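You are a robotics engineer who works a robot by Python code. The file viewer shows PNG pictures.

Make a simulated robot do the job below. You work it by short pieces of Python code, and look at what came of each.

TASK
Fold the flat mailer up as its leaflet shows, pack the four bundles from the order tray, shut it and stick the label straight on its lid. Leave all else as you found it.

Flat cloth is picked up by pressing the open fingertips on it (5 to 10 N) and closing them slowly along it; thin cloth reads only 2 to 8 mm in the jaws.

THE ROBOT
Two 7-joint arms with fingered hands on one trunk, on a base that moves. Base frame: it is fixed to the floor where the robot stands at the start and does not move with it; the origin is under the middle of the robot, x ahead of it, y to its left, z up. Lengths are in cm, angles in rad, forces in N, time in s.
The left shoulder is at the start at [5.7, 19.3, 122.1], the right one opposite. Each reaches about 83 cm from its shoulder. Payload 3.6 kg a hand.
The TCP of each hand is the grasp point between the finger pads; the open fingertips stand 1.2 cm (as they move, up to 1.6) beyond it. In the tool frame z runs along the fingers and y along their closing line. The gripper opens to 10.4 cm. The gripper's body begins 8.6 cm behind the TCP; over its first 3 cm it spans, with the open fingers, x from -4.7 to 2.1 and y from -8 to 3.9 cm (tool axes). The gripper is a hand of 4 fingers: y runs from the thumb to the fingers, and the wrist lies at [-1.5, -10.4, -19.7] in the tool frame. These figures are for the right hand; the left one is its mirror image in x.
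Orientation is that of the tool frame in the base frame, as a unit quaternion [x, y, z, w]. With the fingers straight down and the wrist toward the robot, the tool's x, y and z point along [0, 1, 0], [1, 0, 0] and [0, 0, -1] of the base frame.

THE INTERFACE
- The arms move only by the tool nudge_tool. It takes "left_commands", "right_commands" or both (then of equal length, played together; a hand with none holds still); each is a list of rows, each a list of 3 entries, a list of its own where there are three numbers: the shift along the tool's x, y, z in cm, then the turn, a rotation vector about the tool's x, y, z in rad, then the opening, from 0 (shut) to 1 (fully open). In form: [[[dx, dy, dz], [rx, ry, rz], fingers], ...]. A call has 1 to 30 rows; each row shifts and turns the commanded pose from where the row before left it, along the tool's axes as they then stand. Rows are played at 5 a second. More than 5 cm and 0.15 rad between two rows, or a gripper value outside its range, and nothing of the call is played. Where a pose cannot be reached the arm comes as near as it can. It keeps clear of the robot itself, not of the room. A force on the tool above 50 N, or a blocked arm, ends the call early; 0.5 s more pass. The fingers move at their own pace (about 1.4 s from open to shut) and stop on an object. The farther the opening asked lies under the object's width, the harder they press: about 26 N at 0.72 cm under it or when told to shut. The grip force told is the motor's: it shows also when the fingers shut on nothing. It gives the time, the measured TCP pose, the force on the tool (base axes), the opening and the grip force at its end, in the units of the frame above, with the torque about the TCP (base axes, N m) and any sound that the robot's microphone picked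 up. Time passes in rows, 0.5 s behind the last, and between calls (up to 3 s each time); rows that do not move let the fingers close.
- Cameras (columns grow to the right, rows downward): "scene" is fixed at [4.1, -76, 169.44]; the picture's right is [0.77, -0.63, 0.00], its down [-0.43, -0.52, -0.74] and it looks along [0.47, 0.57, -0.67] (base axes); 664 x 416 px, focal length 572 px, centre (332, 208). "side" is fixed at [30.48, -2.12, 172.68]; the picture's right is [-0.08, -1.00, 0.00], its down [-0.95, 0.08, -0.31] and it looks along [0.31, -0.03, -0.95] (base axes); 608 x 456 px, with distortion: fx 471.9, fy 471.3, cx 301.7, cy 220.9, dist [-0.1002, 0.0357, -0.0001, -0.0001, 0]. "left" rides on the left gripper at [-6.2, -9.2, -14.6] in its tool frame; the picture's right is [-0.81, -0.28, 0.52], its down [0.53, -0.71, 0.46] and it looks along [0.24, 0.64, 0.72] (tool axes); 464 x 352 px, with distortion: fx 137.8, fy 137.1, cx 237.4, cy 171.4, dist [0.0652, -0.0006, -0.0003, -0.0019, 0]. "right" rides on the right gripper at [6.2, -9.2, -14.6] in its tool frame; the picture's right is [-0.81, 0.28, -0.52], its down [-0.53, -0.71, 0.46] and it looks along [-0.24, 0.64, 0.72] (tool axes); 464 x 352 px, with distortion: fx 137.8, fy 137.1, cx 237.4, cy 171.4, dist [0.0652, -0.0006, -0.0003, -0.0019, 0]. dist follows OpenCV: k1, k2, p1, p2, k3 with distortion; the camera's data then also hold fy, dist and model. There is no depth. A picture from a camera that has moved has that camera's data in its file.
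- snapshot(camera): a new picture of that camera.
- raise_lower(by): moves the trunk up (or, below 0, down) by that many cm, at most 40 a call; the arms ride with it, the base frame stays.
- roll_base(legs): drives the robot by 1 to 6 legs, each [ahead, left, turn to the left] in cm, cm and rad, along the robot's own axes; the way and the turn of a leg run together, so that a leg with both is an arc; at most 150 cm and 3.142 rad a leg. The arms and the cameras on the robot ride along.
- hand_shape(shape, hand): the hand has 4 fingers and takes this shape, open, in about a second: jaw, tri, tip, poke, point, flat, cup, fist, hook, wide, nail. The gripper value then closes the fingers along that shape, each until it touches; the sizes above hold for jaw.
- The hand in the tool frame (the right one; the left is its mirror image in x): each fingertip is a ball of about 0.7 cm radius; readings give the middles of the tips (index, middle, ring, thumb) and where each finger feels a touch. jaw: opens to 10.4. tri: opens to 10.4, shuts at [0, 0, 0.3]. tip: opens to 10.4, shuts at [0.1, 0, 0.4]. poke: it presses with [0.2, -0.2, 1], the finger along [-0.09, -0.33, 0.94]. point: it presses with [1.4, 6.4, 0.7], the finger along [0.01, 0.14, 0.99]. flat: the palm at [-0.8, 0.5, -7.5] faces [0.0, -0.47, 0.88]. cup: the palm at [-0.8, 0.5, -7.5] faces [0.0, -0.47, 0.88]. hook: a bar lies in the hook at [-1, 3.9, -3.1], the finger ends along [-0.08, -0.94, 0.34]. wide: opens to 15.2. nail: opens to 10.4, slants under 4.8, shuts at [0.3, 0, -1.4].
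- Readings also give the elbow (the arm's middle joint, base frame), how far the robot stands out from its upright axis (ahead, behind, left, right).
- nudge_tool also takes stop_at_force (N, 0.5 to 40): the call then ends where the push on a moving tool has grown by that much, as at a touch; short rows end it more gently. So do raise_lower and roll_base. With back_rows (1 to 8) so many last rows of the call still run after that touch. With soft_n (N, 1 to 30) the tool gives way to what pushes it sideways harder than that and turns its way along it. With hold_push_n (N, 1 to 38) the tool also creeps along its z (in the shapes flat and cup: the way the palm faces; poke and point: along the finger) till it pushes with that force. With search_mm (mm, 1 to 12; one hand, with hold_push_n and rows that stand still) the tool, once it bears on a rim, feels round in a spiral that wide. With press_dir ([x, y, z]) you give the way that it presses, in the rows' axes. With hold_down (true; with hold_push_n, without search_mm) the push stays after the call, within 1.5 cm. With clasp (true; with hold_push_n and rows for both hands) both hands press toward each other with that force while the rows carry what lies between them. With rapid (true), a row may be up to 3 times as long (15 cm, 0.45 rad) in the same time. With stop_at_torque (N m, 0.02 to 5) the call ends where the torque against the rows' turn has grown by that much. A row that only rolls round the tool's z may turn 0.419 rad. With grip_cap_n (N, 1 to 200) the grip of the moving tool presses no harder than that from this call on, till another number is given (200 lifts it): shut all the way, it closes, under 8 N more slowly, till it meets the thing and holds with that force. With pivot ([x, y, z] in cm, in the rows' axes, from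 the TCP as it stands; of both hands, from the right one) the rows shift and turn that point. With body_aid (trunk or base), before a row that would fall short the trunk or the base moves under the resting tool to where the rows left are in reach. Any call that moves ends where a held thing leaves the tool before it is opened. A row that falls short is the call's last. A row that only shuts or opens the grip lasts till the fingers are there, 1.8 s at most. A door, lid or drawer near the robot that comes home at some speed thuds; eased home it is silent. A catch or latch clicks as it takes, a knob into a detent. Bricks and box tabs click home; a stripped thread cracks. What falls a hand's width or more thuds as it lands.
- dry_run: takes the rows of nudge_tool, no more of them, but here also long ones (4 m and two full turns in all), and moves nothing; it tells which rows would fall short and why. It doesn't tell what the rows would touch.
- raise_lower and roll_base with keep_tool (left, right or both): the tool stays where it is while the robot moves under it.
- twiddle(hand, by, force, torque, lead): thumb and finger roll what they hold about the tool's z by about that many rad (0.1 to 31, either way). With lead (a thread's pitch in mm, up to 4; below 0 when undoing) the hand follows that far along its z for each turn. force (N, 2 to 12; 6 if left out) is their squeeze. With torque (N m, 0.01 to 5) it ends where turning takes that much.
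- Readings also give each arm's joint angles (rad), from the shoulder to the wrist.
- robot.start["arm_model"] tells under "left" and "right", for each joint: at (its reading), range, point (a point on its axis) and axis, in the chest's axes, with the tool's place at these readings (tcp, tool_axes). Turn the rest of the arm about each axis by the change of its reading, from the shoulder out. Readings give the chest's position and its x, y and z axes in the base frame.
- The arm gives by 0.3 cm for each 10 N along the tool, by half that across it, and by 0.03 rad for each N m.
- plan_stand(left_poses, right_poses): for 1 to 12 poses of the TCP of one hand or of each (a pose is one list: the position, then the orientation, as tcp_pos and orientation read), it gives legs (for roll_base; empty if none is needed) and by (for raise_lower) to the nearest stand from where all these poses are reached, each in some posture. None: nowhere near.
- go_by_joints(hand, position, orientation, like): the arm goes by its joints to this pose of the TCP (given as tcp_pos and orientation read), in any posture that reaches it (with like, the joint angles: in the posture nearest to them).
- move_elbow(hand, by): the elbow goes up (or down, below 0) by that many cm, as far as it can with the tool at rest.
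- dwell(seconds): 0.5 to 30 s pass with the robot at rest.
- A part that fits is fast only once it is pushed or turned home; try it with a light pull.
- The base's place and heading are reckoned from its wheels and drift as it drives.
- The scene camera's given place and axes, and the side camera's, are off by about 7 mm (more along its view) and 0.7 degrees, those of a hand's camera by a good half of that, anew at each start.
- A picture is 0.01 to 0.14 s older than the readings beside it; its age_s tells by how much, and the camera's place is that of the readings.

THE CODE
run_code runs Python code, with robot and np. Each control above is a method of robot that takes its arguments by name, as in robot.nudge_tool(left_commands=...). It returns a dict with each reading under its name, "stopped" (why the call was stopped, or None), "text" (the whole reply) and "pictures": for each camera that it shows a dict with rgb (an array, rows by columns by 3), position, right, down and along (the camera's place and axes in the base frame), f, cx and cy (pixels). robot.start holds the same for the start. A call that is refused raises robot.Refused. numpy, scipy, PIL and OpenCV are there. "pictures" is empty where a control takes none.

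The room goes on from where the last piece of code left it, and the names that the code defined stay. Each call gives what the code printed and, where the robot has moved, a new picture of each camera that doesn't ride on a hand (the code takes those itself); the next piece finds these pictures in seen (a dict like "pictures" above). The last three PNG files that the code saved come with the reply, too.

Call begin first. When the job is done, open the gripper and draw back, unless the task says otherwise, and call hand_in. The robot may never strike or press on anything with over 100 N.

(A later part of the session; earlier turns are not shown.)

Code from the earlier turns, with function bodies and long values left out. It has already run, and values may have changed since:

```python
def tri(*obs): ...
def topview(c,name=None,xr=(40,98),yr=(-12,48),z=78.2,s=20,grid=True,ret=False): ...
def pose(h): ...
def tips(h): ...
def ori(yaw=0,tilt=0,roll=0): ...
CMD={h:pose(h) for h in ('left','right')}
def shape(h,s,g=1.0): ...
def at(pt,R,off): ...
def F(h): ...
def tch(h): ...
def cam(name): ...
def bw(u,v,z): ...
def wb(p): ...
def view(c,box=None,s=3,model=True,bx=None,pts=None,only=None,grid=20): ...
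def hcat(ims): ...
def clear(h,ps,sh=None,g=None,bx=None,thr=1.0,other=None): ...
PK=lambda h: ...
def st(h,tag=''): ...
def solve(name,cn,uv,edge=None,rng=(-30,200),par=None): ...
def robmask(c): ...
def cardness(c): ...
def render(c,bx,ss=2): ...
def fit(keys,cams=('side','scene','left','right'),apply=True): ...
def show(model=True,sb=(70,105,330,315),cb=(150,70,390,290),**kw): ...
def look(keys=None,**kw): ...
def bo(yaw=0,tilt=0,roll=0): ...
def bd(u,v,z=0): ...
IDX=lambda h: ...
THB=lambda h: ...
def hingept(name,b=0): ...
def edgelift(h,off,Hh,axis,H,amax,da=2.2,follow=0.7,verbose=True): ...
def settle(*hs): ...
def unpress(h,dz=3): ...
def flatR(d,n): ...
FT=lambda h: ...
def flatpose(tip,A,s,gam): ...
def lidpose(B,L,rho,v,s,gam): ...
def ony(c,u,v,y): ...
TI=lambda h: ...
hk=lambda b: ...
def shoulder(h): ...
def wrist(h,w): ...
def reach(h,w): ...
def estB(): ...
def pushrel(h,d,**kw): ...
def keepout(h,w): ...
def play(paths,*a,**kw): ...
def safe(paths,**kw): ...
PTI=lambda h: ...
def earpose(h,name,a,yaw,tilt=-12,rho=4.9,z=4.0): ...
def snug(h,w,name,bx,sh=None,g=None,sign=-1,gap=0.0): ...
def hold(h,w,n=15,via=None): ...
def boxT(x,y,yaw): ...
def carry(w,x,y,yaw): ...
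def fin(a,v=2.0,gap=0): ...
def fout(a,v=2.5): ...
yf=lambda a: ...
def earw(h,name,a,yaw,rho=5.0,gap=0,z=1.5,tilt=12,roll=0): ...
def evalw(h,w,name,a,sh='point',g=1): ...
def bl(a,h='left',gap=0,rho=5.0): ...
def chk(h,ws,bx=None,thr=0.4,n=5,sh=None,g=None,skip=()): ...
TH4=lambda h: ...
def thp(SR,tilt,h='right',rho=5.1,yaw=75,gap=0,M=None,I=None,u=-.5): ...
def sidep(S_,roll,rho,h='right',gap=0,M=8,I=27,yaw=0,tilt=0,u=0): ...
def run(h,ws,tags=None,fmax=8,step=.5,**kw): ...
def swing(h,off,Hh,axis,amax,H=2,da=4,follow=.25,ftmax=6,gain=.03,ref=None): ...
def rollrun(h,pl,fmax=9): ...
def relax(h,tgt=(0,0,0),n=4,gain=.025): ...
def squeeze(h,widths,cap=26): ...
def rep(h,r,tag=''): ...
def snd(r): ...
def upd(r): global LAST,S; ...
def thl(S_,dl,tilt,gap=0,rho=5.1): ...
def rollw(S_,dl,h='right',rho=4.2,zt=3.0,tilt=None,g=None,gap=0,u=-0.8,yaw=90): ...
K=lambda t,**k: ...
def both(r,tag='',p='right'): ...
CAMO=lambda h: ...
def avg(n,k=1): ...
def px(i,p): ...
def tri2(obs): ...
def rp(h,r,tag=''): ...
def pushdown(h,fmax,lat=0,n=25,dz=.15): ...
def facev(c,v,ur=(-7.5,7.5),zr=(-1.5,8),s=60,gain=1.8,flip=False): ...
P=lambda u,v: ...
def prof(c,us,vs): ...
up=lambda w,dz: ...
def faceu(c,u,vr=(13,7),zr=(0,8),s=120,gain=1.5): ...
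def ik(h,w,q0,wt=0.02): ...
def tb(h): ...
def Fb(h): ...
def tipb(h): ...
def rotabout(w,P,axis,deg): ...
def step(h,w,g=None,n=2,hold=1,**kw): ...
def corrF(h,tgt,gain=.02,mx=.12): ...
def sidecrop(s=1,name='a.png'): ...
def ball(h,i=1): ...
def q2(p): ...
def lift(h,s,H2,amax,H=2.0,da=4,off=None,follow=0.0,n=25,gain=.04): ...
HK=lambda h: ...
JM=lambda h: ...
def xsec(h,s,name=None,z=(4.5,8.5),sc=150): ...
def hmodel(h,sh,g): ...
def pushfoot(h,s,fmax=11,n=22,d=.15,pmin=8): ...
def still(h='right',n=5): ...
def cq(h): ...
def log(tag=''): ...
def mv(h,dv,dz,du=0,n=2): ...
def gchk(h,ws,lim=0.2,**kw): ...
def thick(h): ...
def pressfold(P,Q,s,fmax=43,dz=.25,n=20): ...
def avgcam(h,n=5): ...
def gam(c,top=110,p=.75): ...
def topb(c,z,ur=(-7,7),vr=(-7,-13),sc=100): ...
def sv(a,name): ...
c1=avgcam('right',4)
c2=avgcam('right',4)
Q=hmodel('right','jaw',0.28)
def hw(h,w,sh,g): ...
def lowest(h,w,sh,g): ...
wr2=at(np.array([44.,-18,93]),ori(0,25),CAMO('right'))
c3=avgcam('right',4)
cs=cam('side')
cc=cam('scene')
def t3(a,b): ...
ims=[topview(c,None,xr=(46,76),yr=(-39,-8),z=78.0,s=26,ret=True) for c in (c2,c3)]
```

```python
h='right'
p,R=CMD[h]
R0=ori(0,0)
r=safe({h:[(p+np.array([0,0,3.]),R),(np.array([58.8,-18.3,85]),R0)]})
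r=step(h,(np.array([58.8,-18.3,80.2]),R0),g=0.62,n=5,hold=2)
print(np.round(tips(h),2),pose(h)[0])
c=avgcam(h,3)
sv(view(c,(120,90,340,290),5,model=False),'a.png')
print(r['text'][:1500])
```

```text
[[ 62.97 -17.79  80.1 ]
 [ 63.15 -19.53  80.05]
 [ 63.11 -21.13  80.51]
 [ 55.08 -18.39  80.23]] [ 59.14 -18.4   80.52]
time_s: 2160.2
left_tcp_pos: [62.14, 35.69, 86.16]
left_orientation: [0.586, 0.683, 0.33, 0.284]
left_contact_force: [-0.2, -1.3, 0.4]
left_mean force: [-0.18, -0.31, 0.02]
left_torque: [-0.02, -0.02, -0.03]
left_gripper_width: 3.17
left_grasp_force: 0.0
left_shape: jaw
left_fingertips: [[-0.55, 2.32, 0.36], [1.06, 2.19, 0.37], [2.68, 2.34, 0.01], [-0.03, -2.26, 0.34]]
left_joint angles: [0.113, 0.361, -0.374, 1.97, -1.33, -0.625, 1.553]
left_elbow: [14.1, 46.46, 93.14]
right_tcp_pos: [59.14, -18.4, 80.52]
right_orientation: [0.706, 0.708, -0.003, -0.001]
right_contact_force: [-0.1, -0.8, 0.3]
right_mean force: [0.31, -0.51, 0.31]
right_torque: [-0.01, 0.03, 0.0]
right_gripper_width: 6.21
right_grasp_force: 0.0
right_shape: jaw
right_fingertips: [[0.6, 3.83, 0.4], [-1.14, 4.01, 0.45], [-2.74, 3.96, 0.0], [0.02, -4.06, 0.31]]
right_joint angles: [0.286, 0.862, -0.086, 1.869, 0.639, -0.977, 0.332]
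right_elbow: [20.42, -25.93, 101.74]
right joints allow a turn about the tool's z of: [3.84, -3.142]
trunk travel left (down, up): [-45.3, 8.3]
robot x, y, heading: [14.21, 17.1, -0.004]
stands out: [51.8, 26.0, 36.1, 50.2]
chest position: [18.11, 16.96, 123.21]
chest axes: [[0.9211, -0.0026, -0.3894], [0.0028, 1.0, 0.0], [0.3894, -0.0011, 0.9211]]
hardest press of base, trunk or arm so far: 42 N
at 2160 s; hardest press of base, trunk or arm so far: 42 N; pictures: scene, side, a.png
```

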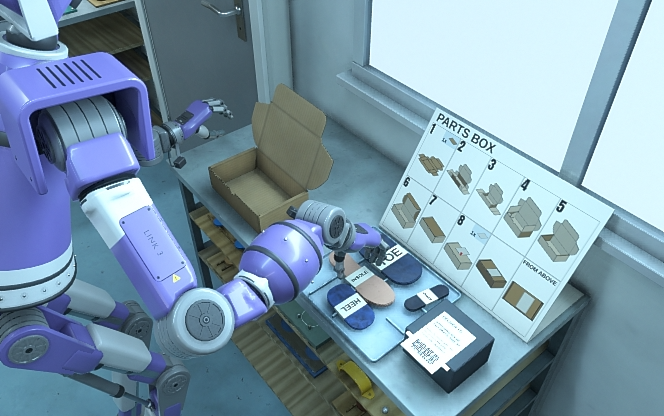

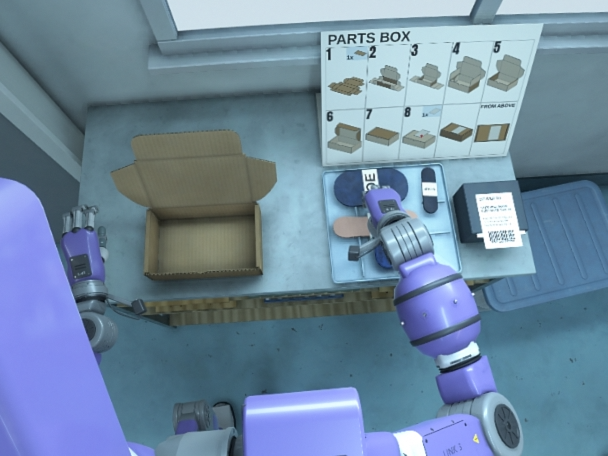

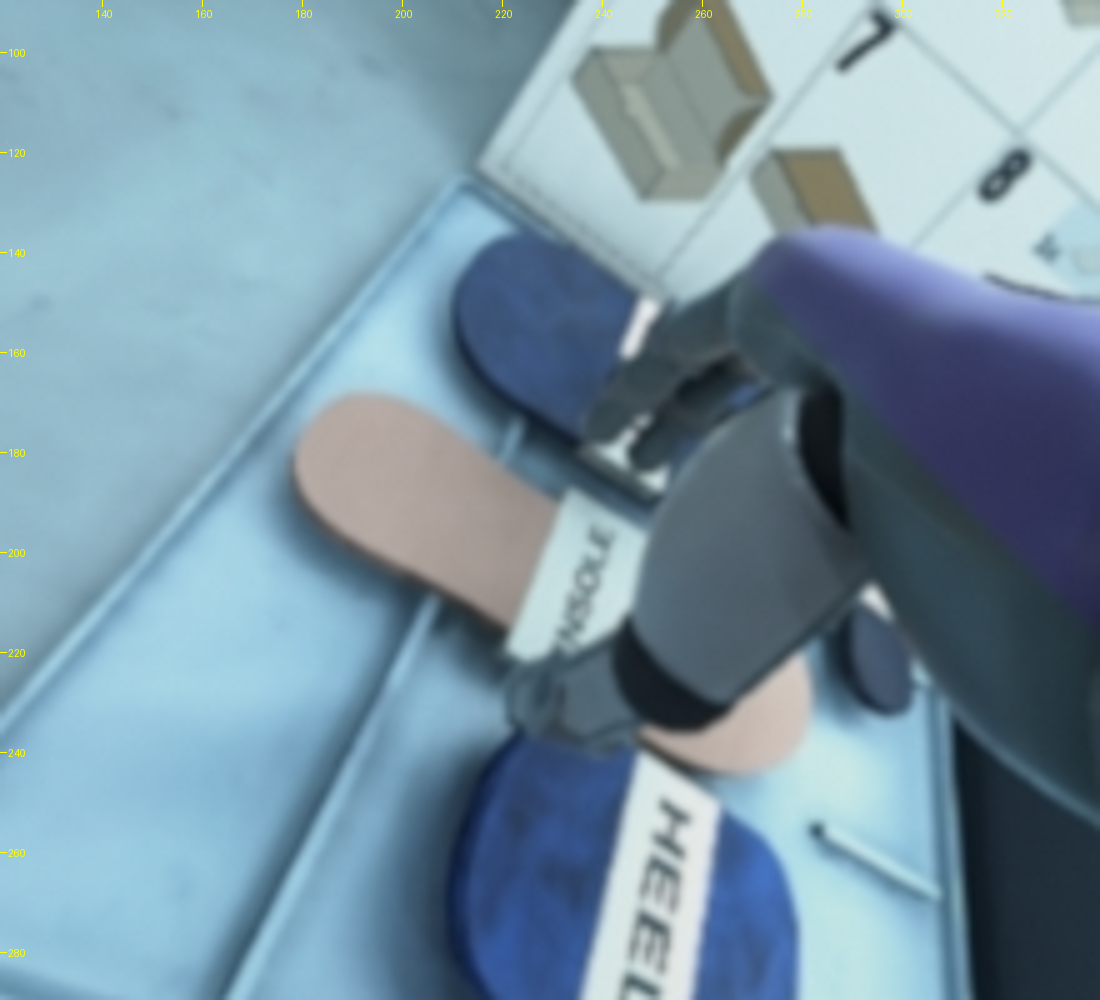

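```python
def servo(h,pos,n=2,mask=(1,1,1),tol=0.08,**kw):
    for i in range(n):
        e=(np.array(pos,float)-pose(h)[0])*np.array(mask)
        if np.linalg.norm(e)<tol: break
        r=step(h,(CMD[h][0]+e,CMD[h][1]),n=2,hold=1,**kw)
    return pose(h)[0].round(2)
def dmove(h,d,n=None,**kw):
    d=np.array(d,float)
    if n is None: n=max(2,int(np.ceil(np.linalg.norm(d)/0.5)))
    return step(h,(CMD[h][0]+d,CMD[h][1]),n=n,hold=1,**kw)
print(servo(h,(58.78,-18.3,79.6)))
r=dmove(h,(0,0,-0.9),stop_at_force=3); print(r['stopped'],pose(h)[0],F(h),tch(h))
print(servo(h,(58.78,-18.3,0),mask=(1,1,0),n=1))
r=dmove(h,(0,0,77.9-pose(h)[0][2]),stop_at_force=3); print(r['stopped'],pose(h)[0],F(h),tch(h))
print(np.round(tips(h),2))
c=avgcam(h,3)
sv(view(c,(120,90,340,290),5,model=False),'a.png')
```

```text
[ 58.83 -18.35  79.62]
None [ 58.74 -18.33  78.71] [ 0.   0.2 -0.5] None
[ 58.74 -18.33  78.71]
None [ 58.8  -18.51  77.98] [1.2 0.2 0.5] None
[[ 62.63 -17.9   77.55]
 [ 62.81 -19.64  77.51]
 [ 62.77 -21.24  77.96]
 [ 54.74 -18.5   77.7 ]]
at 2163 s; hardest press of base, trunk or arm so far: 42 N; pictures: scene, side, a.png
```

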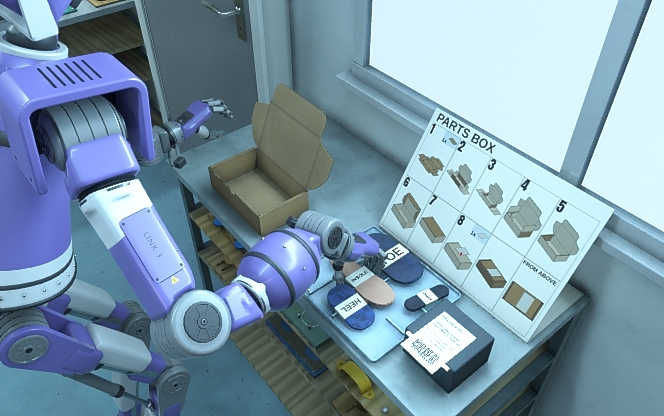

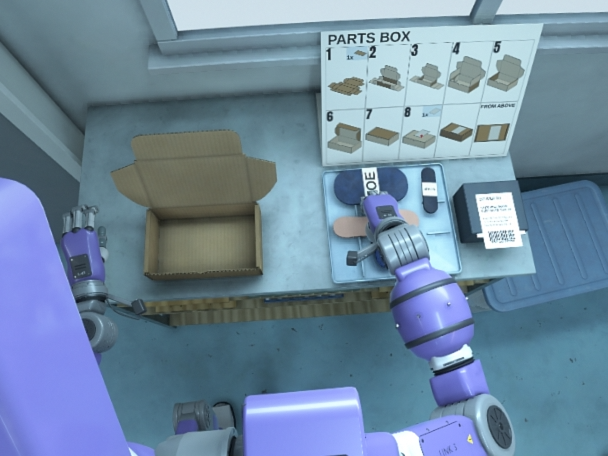

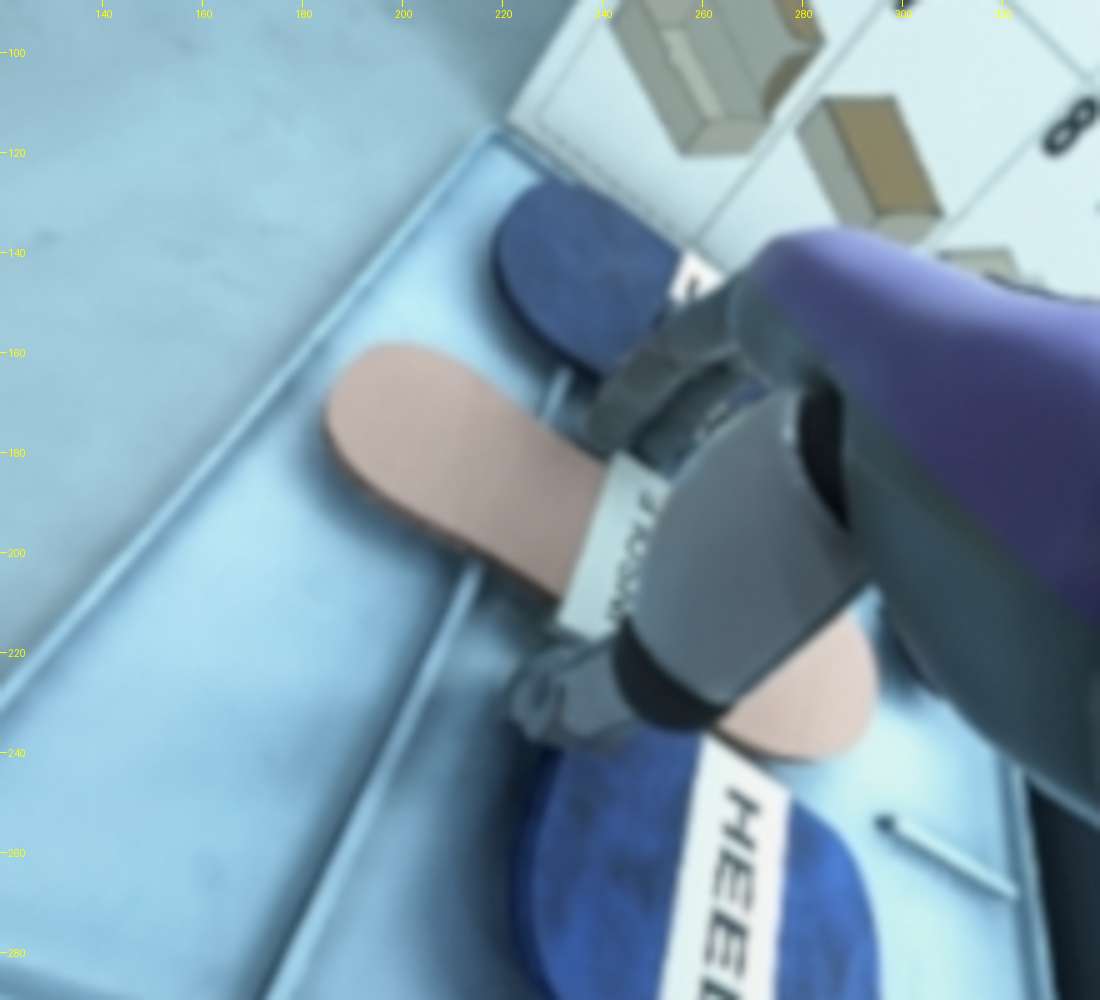

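```python
r=dmove(h,(0.15,0,-0.35),stop_at_force=3); print(r['stopped'],pose(h)[0],F(h),tch(h))
r=step(h,CMD[h],g=0.0,n=6,hold=2,grip_cap_n=9)
print(r['right_gripper_width'],r['right_grasp_force'],tch(h),F(h)); print(np.round(tips(h),2))
r=dmove(h,(0,0,2.5),n=5); print(r['stopped'],r['right_gripper_width'],r['right_grasp_force'],tch(h),F(h))
c=avgcam(h,3)
sv(view(c,(120,90,340,290),5,model=False),'a.png')
```

```text
STOP stopped in row 3 (right hand): the force on the tool changed by as much as was asked; the commanded pose now lies on the row's line, as far along as the tool got
stopped in row 3 (right hand): the force on the tool changed by as much as was asked; the commanded pose now lies on the row's line, as far along as the tool got [ 58.96 -18.35  77.91] [0.5 0.7 1.3] [None, [64.23, -19.43, 77.99], None, None]
4.79 8.8 [[61.43, -17.73, 77.45], [61.48, -19.42, 77.5], [61.55, -21.14, 77.93], [56.21, -18.37, 77.57]] [ 0.8 -0.2  0.9]
[[ 61.94 -17.8   77.47]
 [ 62.11 -19.41  77.51]
 [ 62.17 -21.14  77.92]
 [ 55.77 -18.29  77.55]]
None 4.79 8.5 [[61.64, -17.9, 80.01], [61.7, -19.63, 79.94], [61.83, -21.28, 80.19], [56.38, -18.65, 79.95]] [-0.1 -0.9 -1.2]
at 2168 s; hardest press of base, trunk or arm so far: 42 N; pictures: scene, side, a.png
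```

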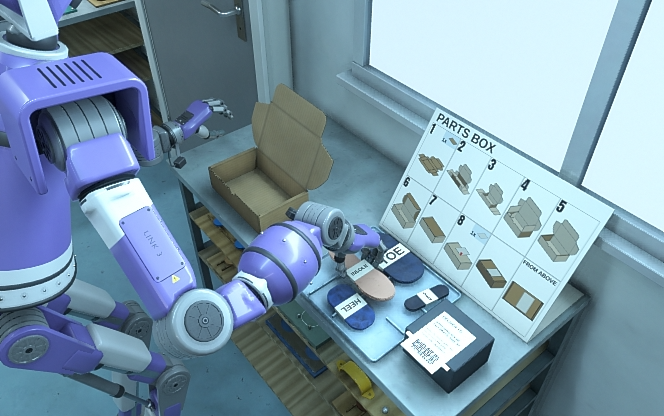

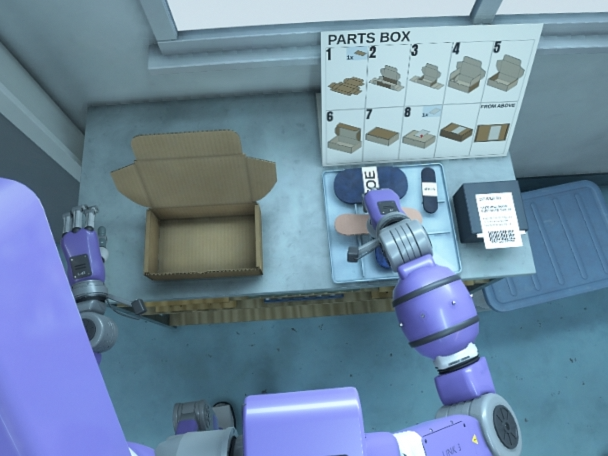

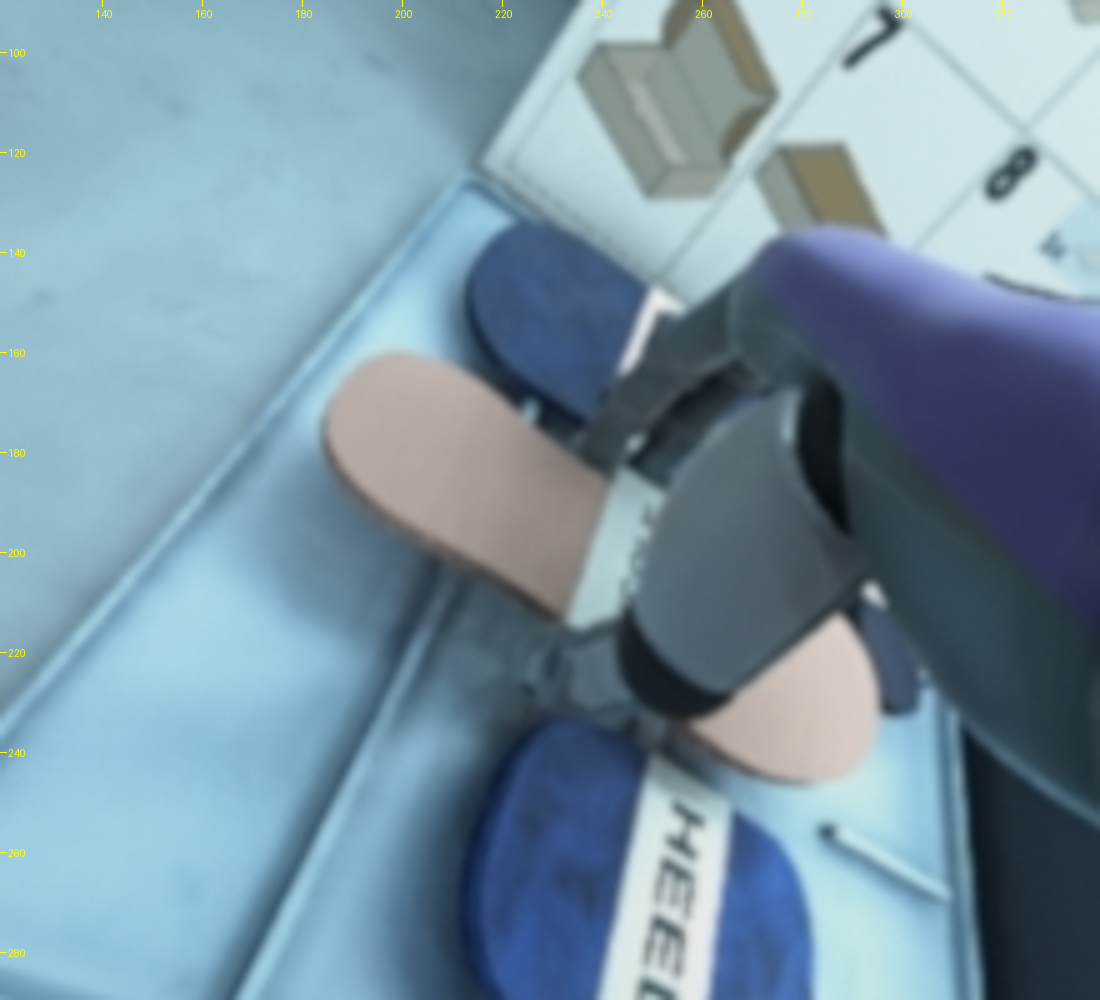

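```python
p,R=CMD[h]
for u in (0,0.5,1,1.5):
    for g in (0.47,0.56):
        w=(bw(u,1.7,1.4),bo(0,0)); print(u,g,clear(h,w,'jaw',g))
for t in (10,20):
    w=(bw(1,1.7,1.4),bo(0,t)); print('tilt',t,clear(h,w,'jaw',0.56))
w1=(np.array([p[0],p[1],87.]),R); w2=(bw(0.3,1.7,11),bo(0,0))
print(chk(h,[w1,w2],g=0.47),reach(h,w1),reach(h,w2))
r=safe({h:[w1]},step=1.5)
r=safe({h:[w2]},step=2.0)
print(r['right_gripper_width'],tch(h),F(h))
look()
```

```text
0 0.47 {'base-mid': 0.0, 'base-thumb': 0.1, 'base-index': 0.0, 'B-mid': 0.2, 'B-index': 0.3, 'Lid-mid': 0.5, 'Lid-index': 0.6, 'table-mid': 0.3, 'table-thumb': 0.4, 'table-index': 0.3}
0 0.56 {'base-mid': 0.0, 'base-thumb': 0.1, 'base-index': 0.0, 'B-mid': 0.1, 'B-index': 0.1, 'Lid-mid': 0.4, 'Lid-index': 0.5, 'table-mid': 0.3, 'table-thumb': 0.4, 'table-index': 0.3}
0.5 0.47 {'base-mid': 0.0, 'base-thumb': 0.1, 'base-index': 0.0, 'B-mid': -0.3, 'B-index': -0.2, 'Lid-mid': 0.1, 'Lid-index': 0.1, 'table-mid': 0.3, 'table-thumb': 0.4, 'table-index': 0.3}
0.5 0.56 {'base-mid': 0.0, 'base-thumb': 0.1, 'base-index': 0.0, 'B-mid': -0.4, 'B-index': -0.4, 'Lid-mid': -0.1, 'Lid-index': 0.0, 'table-mid': 0.3, 'table-thumb': 0.4, 'table-index': 0.3}
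1 0.47 {'base-mid': 0.0, 'base-thumb': 0.1, 'base-index': 0.0, 'B-mid': -0.8, 'B-index': -0.7, 'Lid-mid': -0.4, 'Lid-index': -0.3, 'table-mid': 0.3, 'table-thumb': 0.4, 'table-index': 0.3}
1 0.56 {'base-mid': 0.0, 'base-thumb': 0.1, 'base-index': 0.0, 'B-mid': -0.9, 'B-index': -0.9, 'Lid-mid': -0.5, 'Lid-index': -0.4, 'table-mid': 0.3, 'table-thumb': 0.4, 'table-index': 0.3}
1.5 0.47 {'base-mid': 0.0, 'base-thumb': 0.1, 'base-index': 0.0, 'B-mid': -1.0, 'B-index': -1.0, 'Lid-mid': -0.8, 'Lid-index': -0.7, 'table-mid': 0.3, 'table-thumb': 0.4, 'table-index': 0.3}
1.5 0.56 {'base-mid': 0.0, 'base-thumb': 0.1, 'base-index': 0.0, 'B-mid': -1.0, 'B-index': -1.0, 'Lid-mid': -0.9, 'Lid-index': -0.9, 'table-mid': 0.3, 'table-thumb': 0.4, 'table-index': 0.3}
tilt 10 {'base-mid': 0.6, 'base-thumb': -0.5, 'base-index': 0.6, 'B-mid': -0.2, 'B-index': -0.2, 'Lid-mid': -0.1, 'Lid-index': -0.1, 'table-mid': 0.9, 'table-thumb': -0.2, 'table-index': 0.9}
tilt 20 {'base-thumb': -0.6, 'F-thumb': 0.7, 'B-mid': 0.2, 'B-index': 0.2, 'Lid-mid': 0.6, 'Lid-index': 0.6, 'table-thumb': -0.8}
{} 37.1 37.0
4.78 [[60.84, 17.53, 86.53], [60.95, 15.91, 86.59], [60.91, 14.25, 87.01], [55.7, 16.98, 86.63]] [ 0.3 -0.5  0.5]
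at 2173 s; hardest press of base, trunk or arm so far: 42 N; pictures: scene, side, a.png, b.png
```

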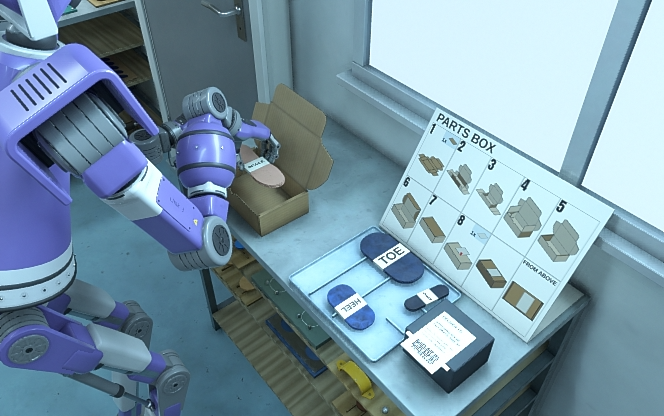

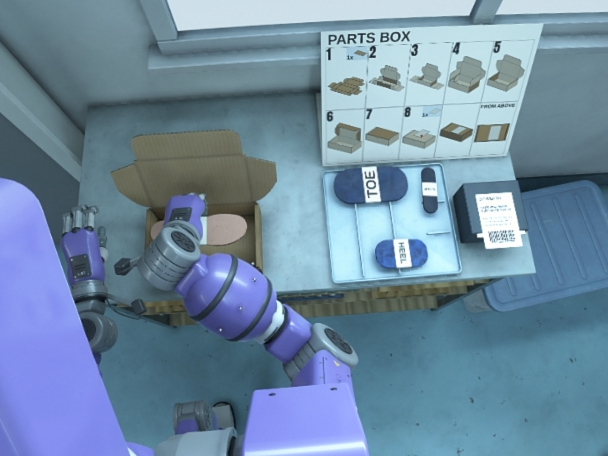

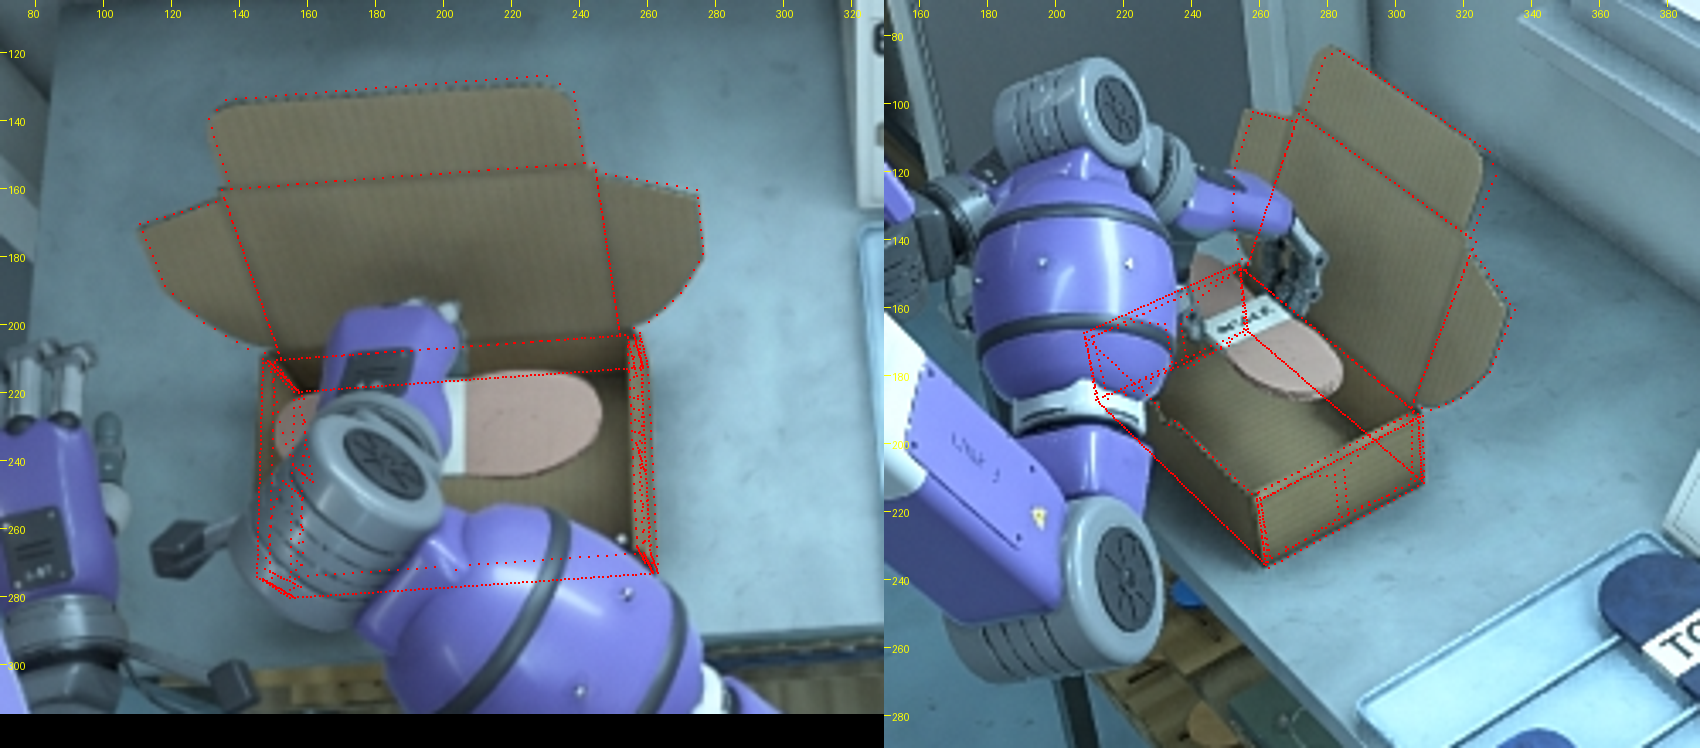

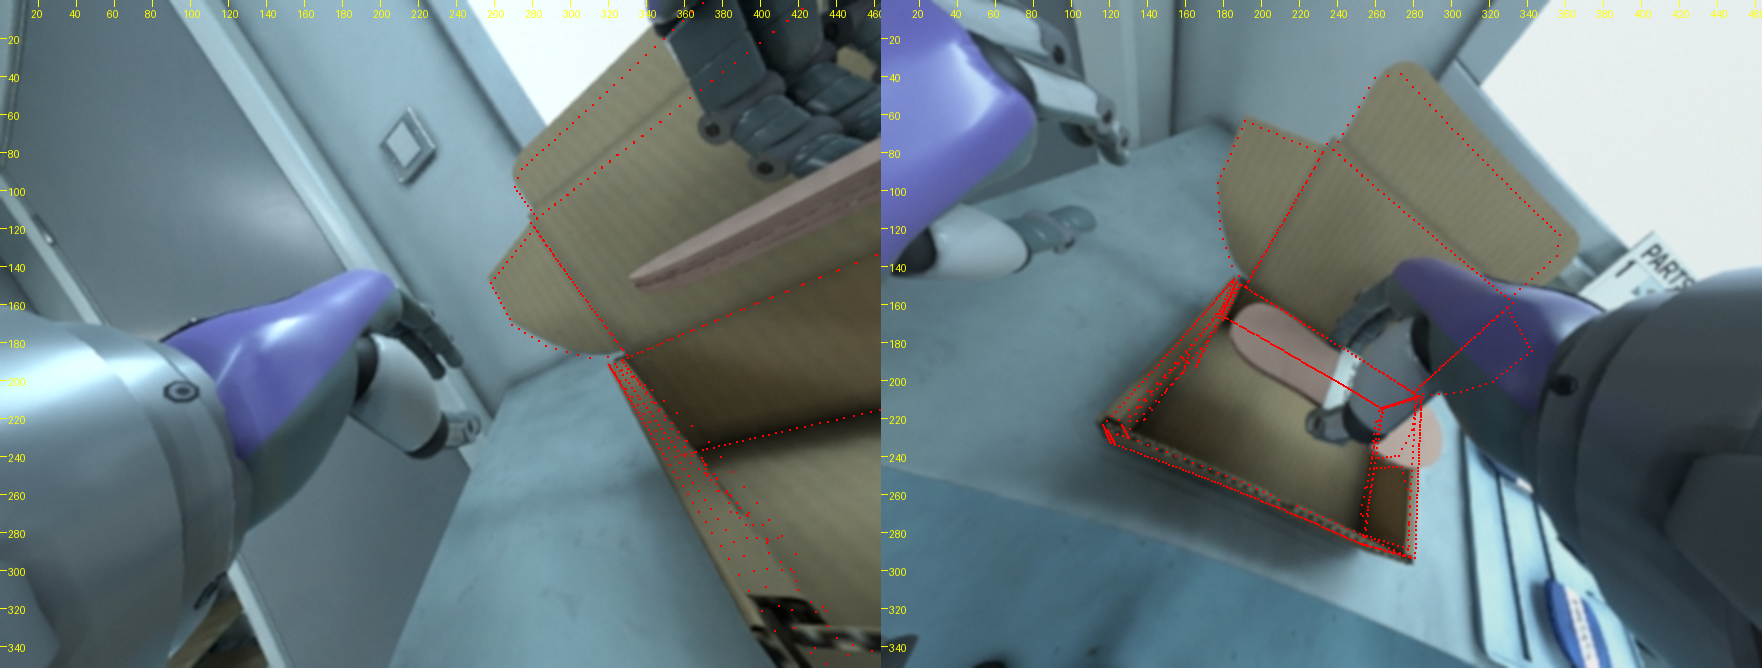

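```python
pl,Rl=CMD['left']
r=safe({'left':[(pl+np.array([-2,7,0.]),Rl)]})
r=step(h,(bw(-0.3,1.7,8.5),bo(0,0)),n=4,hold=2)
print(servo(h,bw(-0.3,1.7,8.5)),tb(h))
c=cam('side')
sv(topb(c,8.65,ur=(-8,8),vr=(13,-13),sc=40),'a.png')
c=avgcam(h,3)
sv(topb(c,8.65,ur=(-8,8),vr=(13,-13),sc=40),'b.png')
```

```text
[57.78 17.23 84.44] [[2.18, 2.26, 8.06], [2.27, 0.51, 8.08], [2.22, -1.03, 8.5], [-3.06, 1.62, 8.08]]
at 2177 s; hardest press of base, trunk or arm so far: 42 N; pictures: scene, side, a.png, b.png
```

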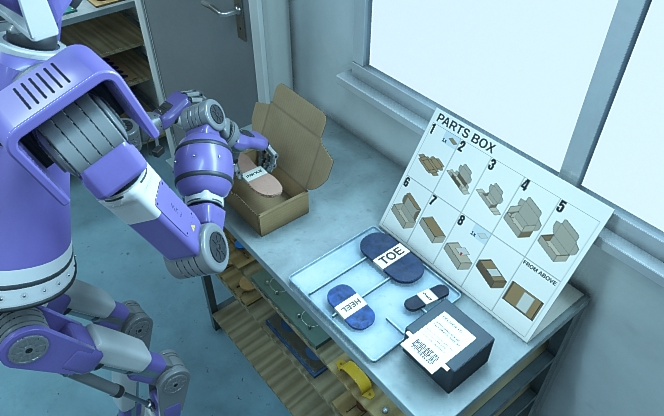

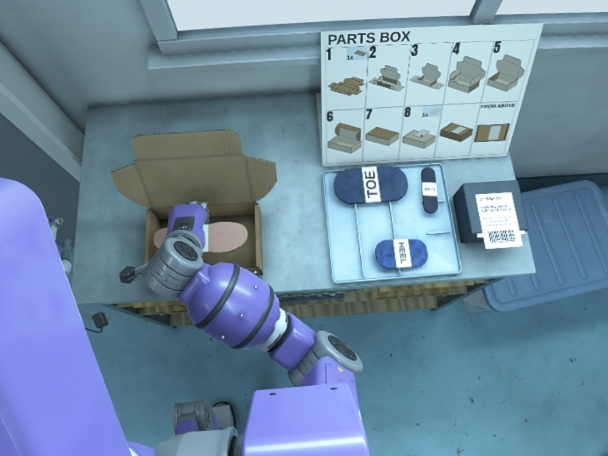

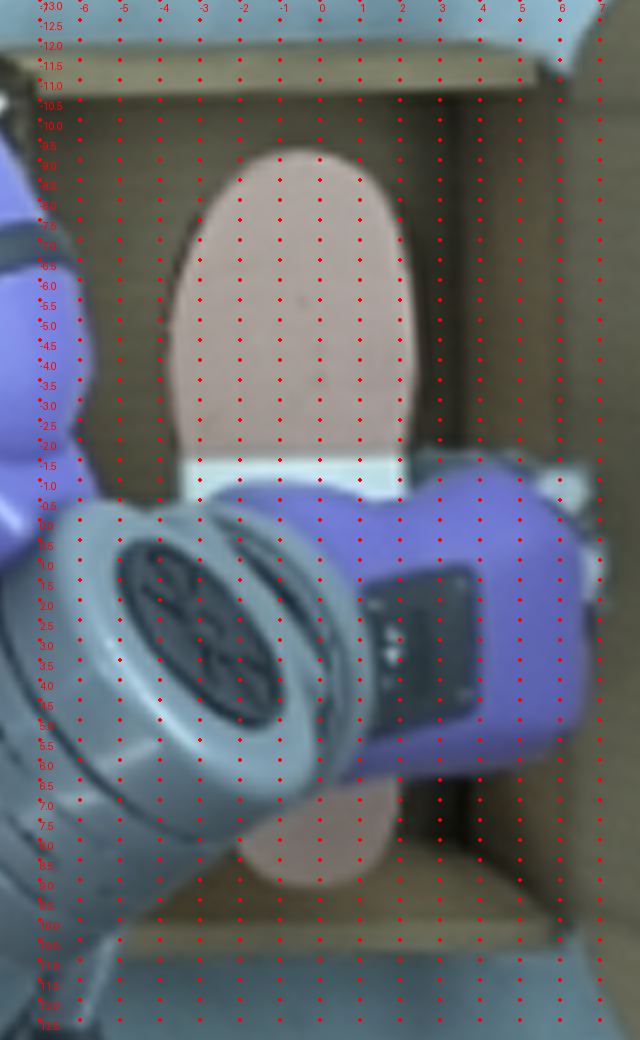

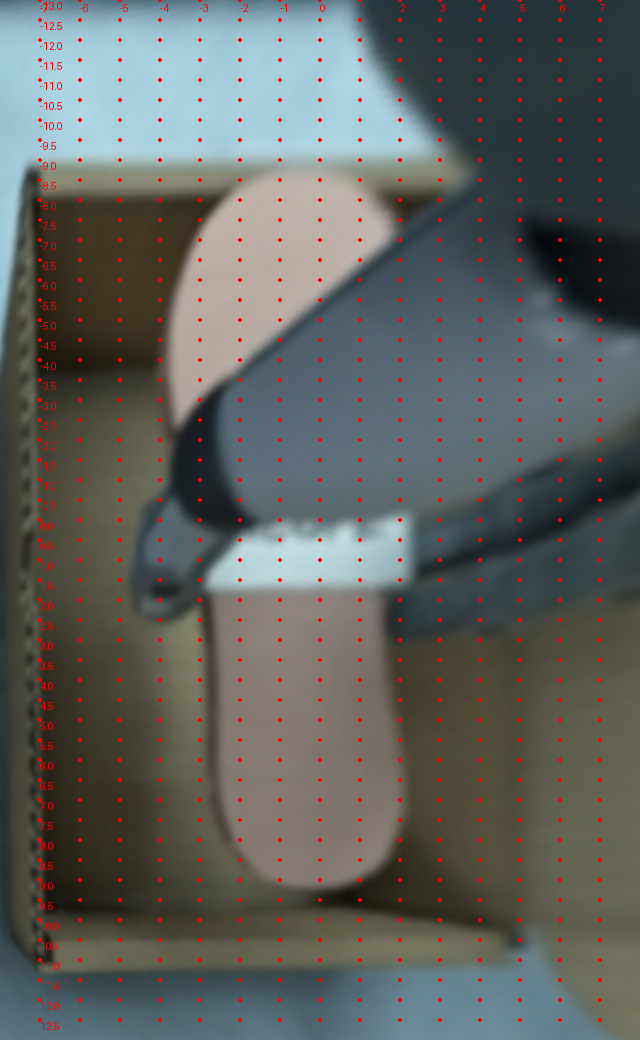

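```python
r=dmove(h,(0,0,-3),n=4,stop_at_force=4); print(r['stopped'],wb(pose(h)[0]).round(2),tch(h))
servo(h,bw(-0.3,1.7,5.4),n=1)
r=dmove(h,(0,0,-3.0),n=5,stop_at_force=4); print(r['stopped'],wb(pose(h)[0]).round(2),Fb(h))
r=dmove(h,(0,0,-1.4),n=7,stop_at_force=2.5); print(r['stopped'],wb(pose(h)[0]).round(2),Fb(h),tipb(h))
```

```text
None [-0.36  1.86  5.29] [[60.3, 17.96, 80.83], [60.32, 16.3, 80.92], [60.23, 14.6, 81.26], [55.04, 17.32, 80.91]]
None [-0.5   1.51  2.46] [ 0.1  0.2 -0.4]
STOP stopped in row 7 (right hand): the force on the tool changed by as much as was asked; the commanded pose now lies on the row's line, as far along as the tool got
stopped in row 7 (right hand): the force on the tool changed by as much as was asked; the commanded pose now lies on the row's line, as far along as the tool got [-0.35  1.65  1.36] [ 0.2 -0.4  0.8] [[2.63, 2.19, 0.96], [2.7, 0.58, 0.94], [2.81, -0.99, 1.32], [-3.59, 1.62, 1.0]]
at 2183 s; hardest press of base, trunk or arm so far: 42 N; pictures: scene, side
```

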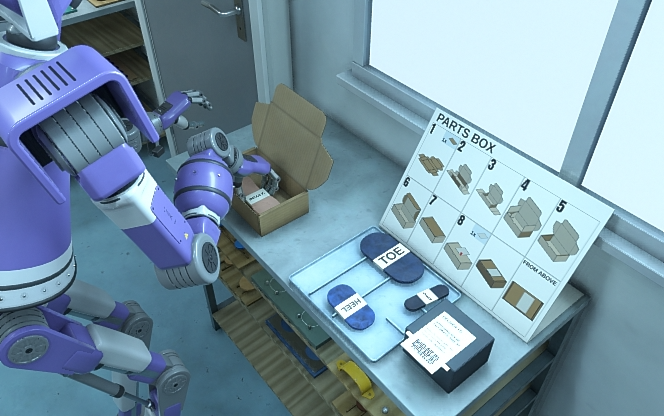

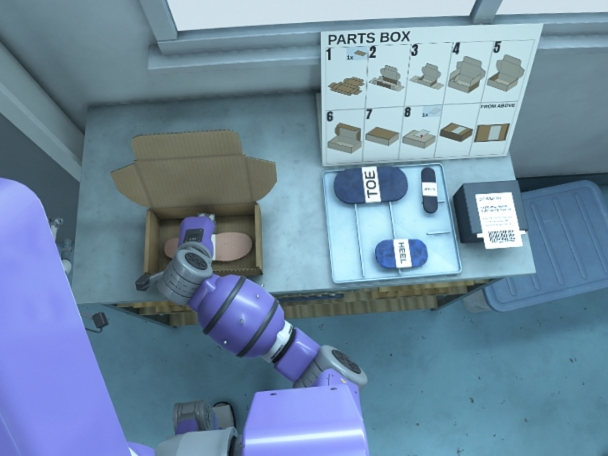

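```python
r=step(h,(CMD[h][0]+np.array([0,0,0.15]),CMD[h][1]),g=0.58,n=4,hold=2); print(tch(h),Fb(h))
r=dmove(h,(0,0,3),n=4,stop_at_force=4); print(r['stopped'],tch(h))
r=dmove(h,(0,0,7),n=4,stop_at_force=4); print(r['stopped'],tch(h))
ca=cam('side')
w=(np.array([66.,-20,85.5]),ori(0,0))
print(chk(h,[(np.array([60.,-10,87]),ori(0,0)),w]))
r=safe({h:[(np.array([60.,-10,87]),ori(0,0)),w]},step=3)
c=avgcam(h,3)
sv(hcat([topview(c_,None,xr=(46,76),yr=(-39,-8),z=78.05,s=26,ret=True) for c_ in (ca,c)]),'a.png')
sv(topb(cam('side'),1.45,ur=(-8,8),vr=(13,-13),sc=40),'b.png')
```

```text
None [-0.7 -1.1 -0.1]
None None
None None
{}
at 2194 s; hardest press of base, trunk or arm so far: 42 N; pictures: scene, side, a.png, b.png
```

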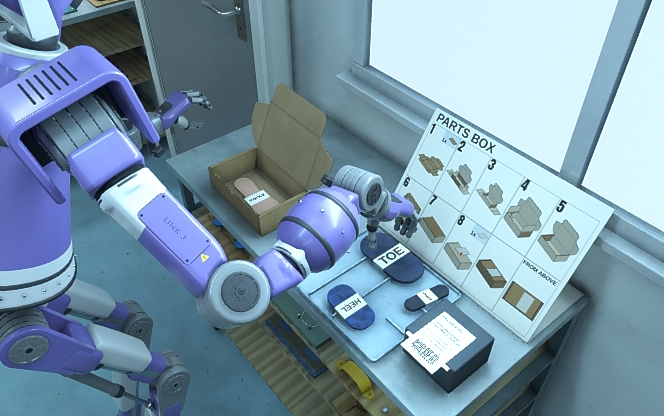

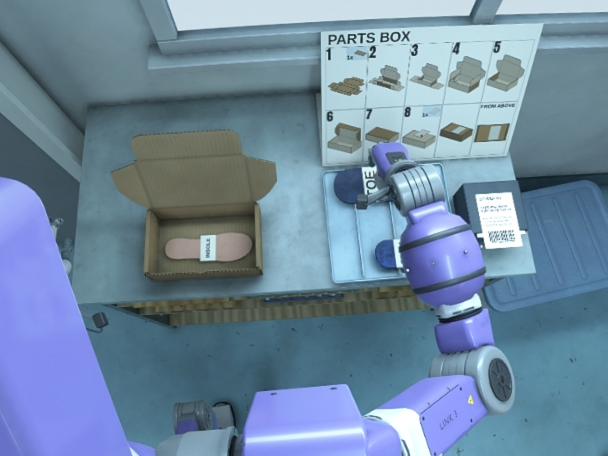

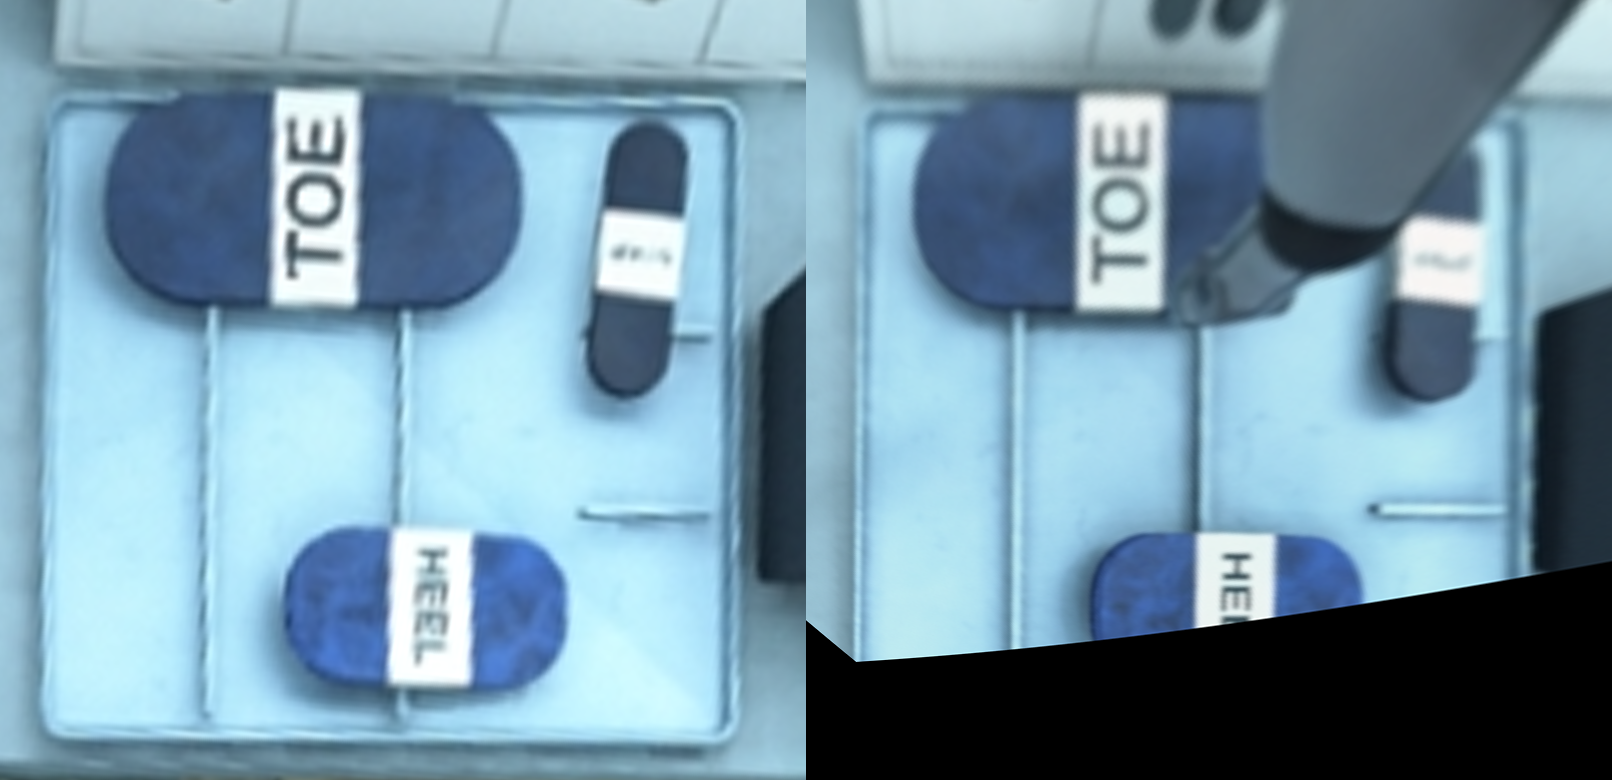

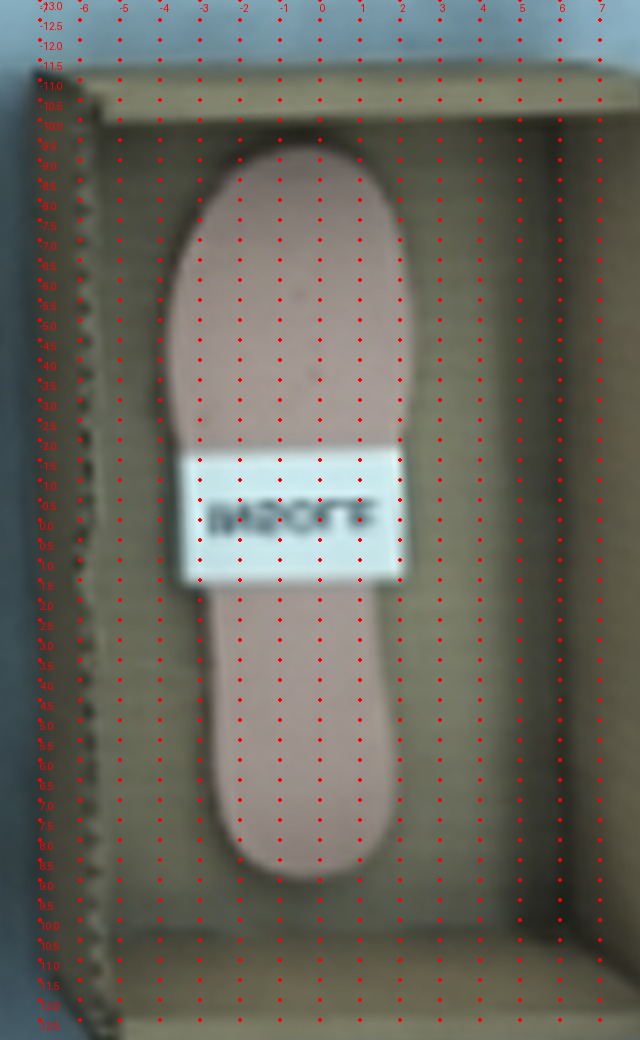

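```python
def leafclr(h,w,sh,g):
    P,r,l=hw(h,w,sh,g); d=(73.9+0.56*(P[:,2]-76)-P[:,0])*np.cos(np.arctan(0.56))-r
    d=np.where(P[:,1]<-8.5,d,99); i=np.argmin(d); return round(d[i],2),str(l[i])
def dispclr(h,w,sh,g):
    P,r,l=hw(h,w,sh,g); lo=np.array([50.3,-51,70]);hi=np.array([66.5,-37.3,84.0])
    d=np.linalg.norm(np.maximum(0,np.maximum(lo-P,P-hi)),axis=1)-r; i=np.argmin(d); return round(d[i],2),str(l[i])
w=(np.array([68.4,-19,77.95]),ori(0,0))
print(leafclr(h,w,'jaw',0.84))
print(PTI(h))
for t in (0,5,10):
    w=at(np.array([73.4,-20.1,77.75]),ori(0,t),PTI(h)); 
    P,r_,l=hw(h,w,'point',1.0)
    m=l!='index'
    print(t,w[0],leafclr(h,w,'point',1.0),(P[m,2]-r_[m]).min(),reach(h,w))
```

```text
(np.float64(0.5), 'index')
[1.34 6.25 0.  ]
0 [ 67.15 -21.44  77.75] (np.float64(0.55), 'index') 79.75 48.9
5 [ 67.17 -21.44  77.21] (np.float64(0.55), 'index') 79.50876296656641 48.5
10 [ 67.24 -21.44  76.66] (np.float64(0.55), 'index') 78.96969737721962 48.4
at 2194 s; hardest press of base, trunk or arm so far: 42 N; pictures: none, as the robot has not moved
```

```python
r=safe({h:[(np.array([64.,-21.4,85.5]),ori(0,8))]})
shape(h,'point',1.0)
w=at(np.array([73.45,-20.1,80]),ori(0,8),PTI(h))
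r=safe({h:[(w[0]+np.array([0,0,2.]),w[1]),w]},step=1.5)
def tipservo(h,i,tgt,n=2,mask=(1,1,1),**kw):
    for k in range(n):
        e=(np.array(tgt,float)-tips(h)[i])*np.array(mask)
        if np.linalg.norm(e)<0.08: break
        step(h,(CMD[h][0]+e,CMD[h][1]),n=2,hold=1,**kw)
    return tips(h)[i].round(2)
print(tipservo(h,0,(73.45,-20.1,79.3)))
r=dmove(h,(0,0,-1.6),n=6,stop_at_force=2.5); print(r['stopped'],tips(h)[0],F(h),tch(h))
if not r['stopped']:
    r=dmove(h,(-4.3,0,0),n=10,stop_at_force=3); print(r['stopped'],tips(h)[0],F(h),tch(h))
    r=dmove(h,(0.4,0,0),n=2); r=dmove(h,(0,0,6),n=4)
ca=cam('side');c=avgcam(h,3)
sv(hcat([topview(c_,None,xr=(46,76),yr=(-39,-8),z=78.05,s=26,ret=True) for c_ in (ca,c)]),'a.png')
```

```text
[ 73.42 -20.1   79.37]
None [ 73.52 -19.92  77.56] [ 0.5 -0.1  0.1] None
None [ 69.24 -19.99  77.72] [-0.2  0.1 -0.2] None
at 2205 s; hardest press of base, trunk or arm so far: 42 N; pictures: scene, side, a.png
```

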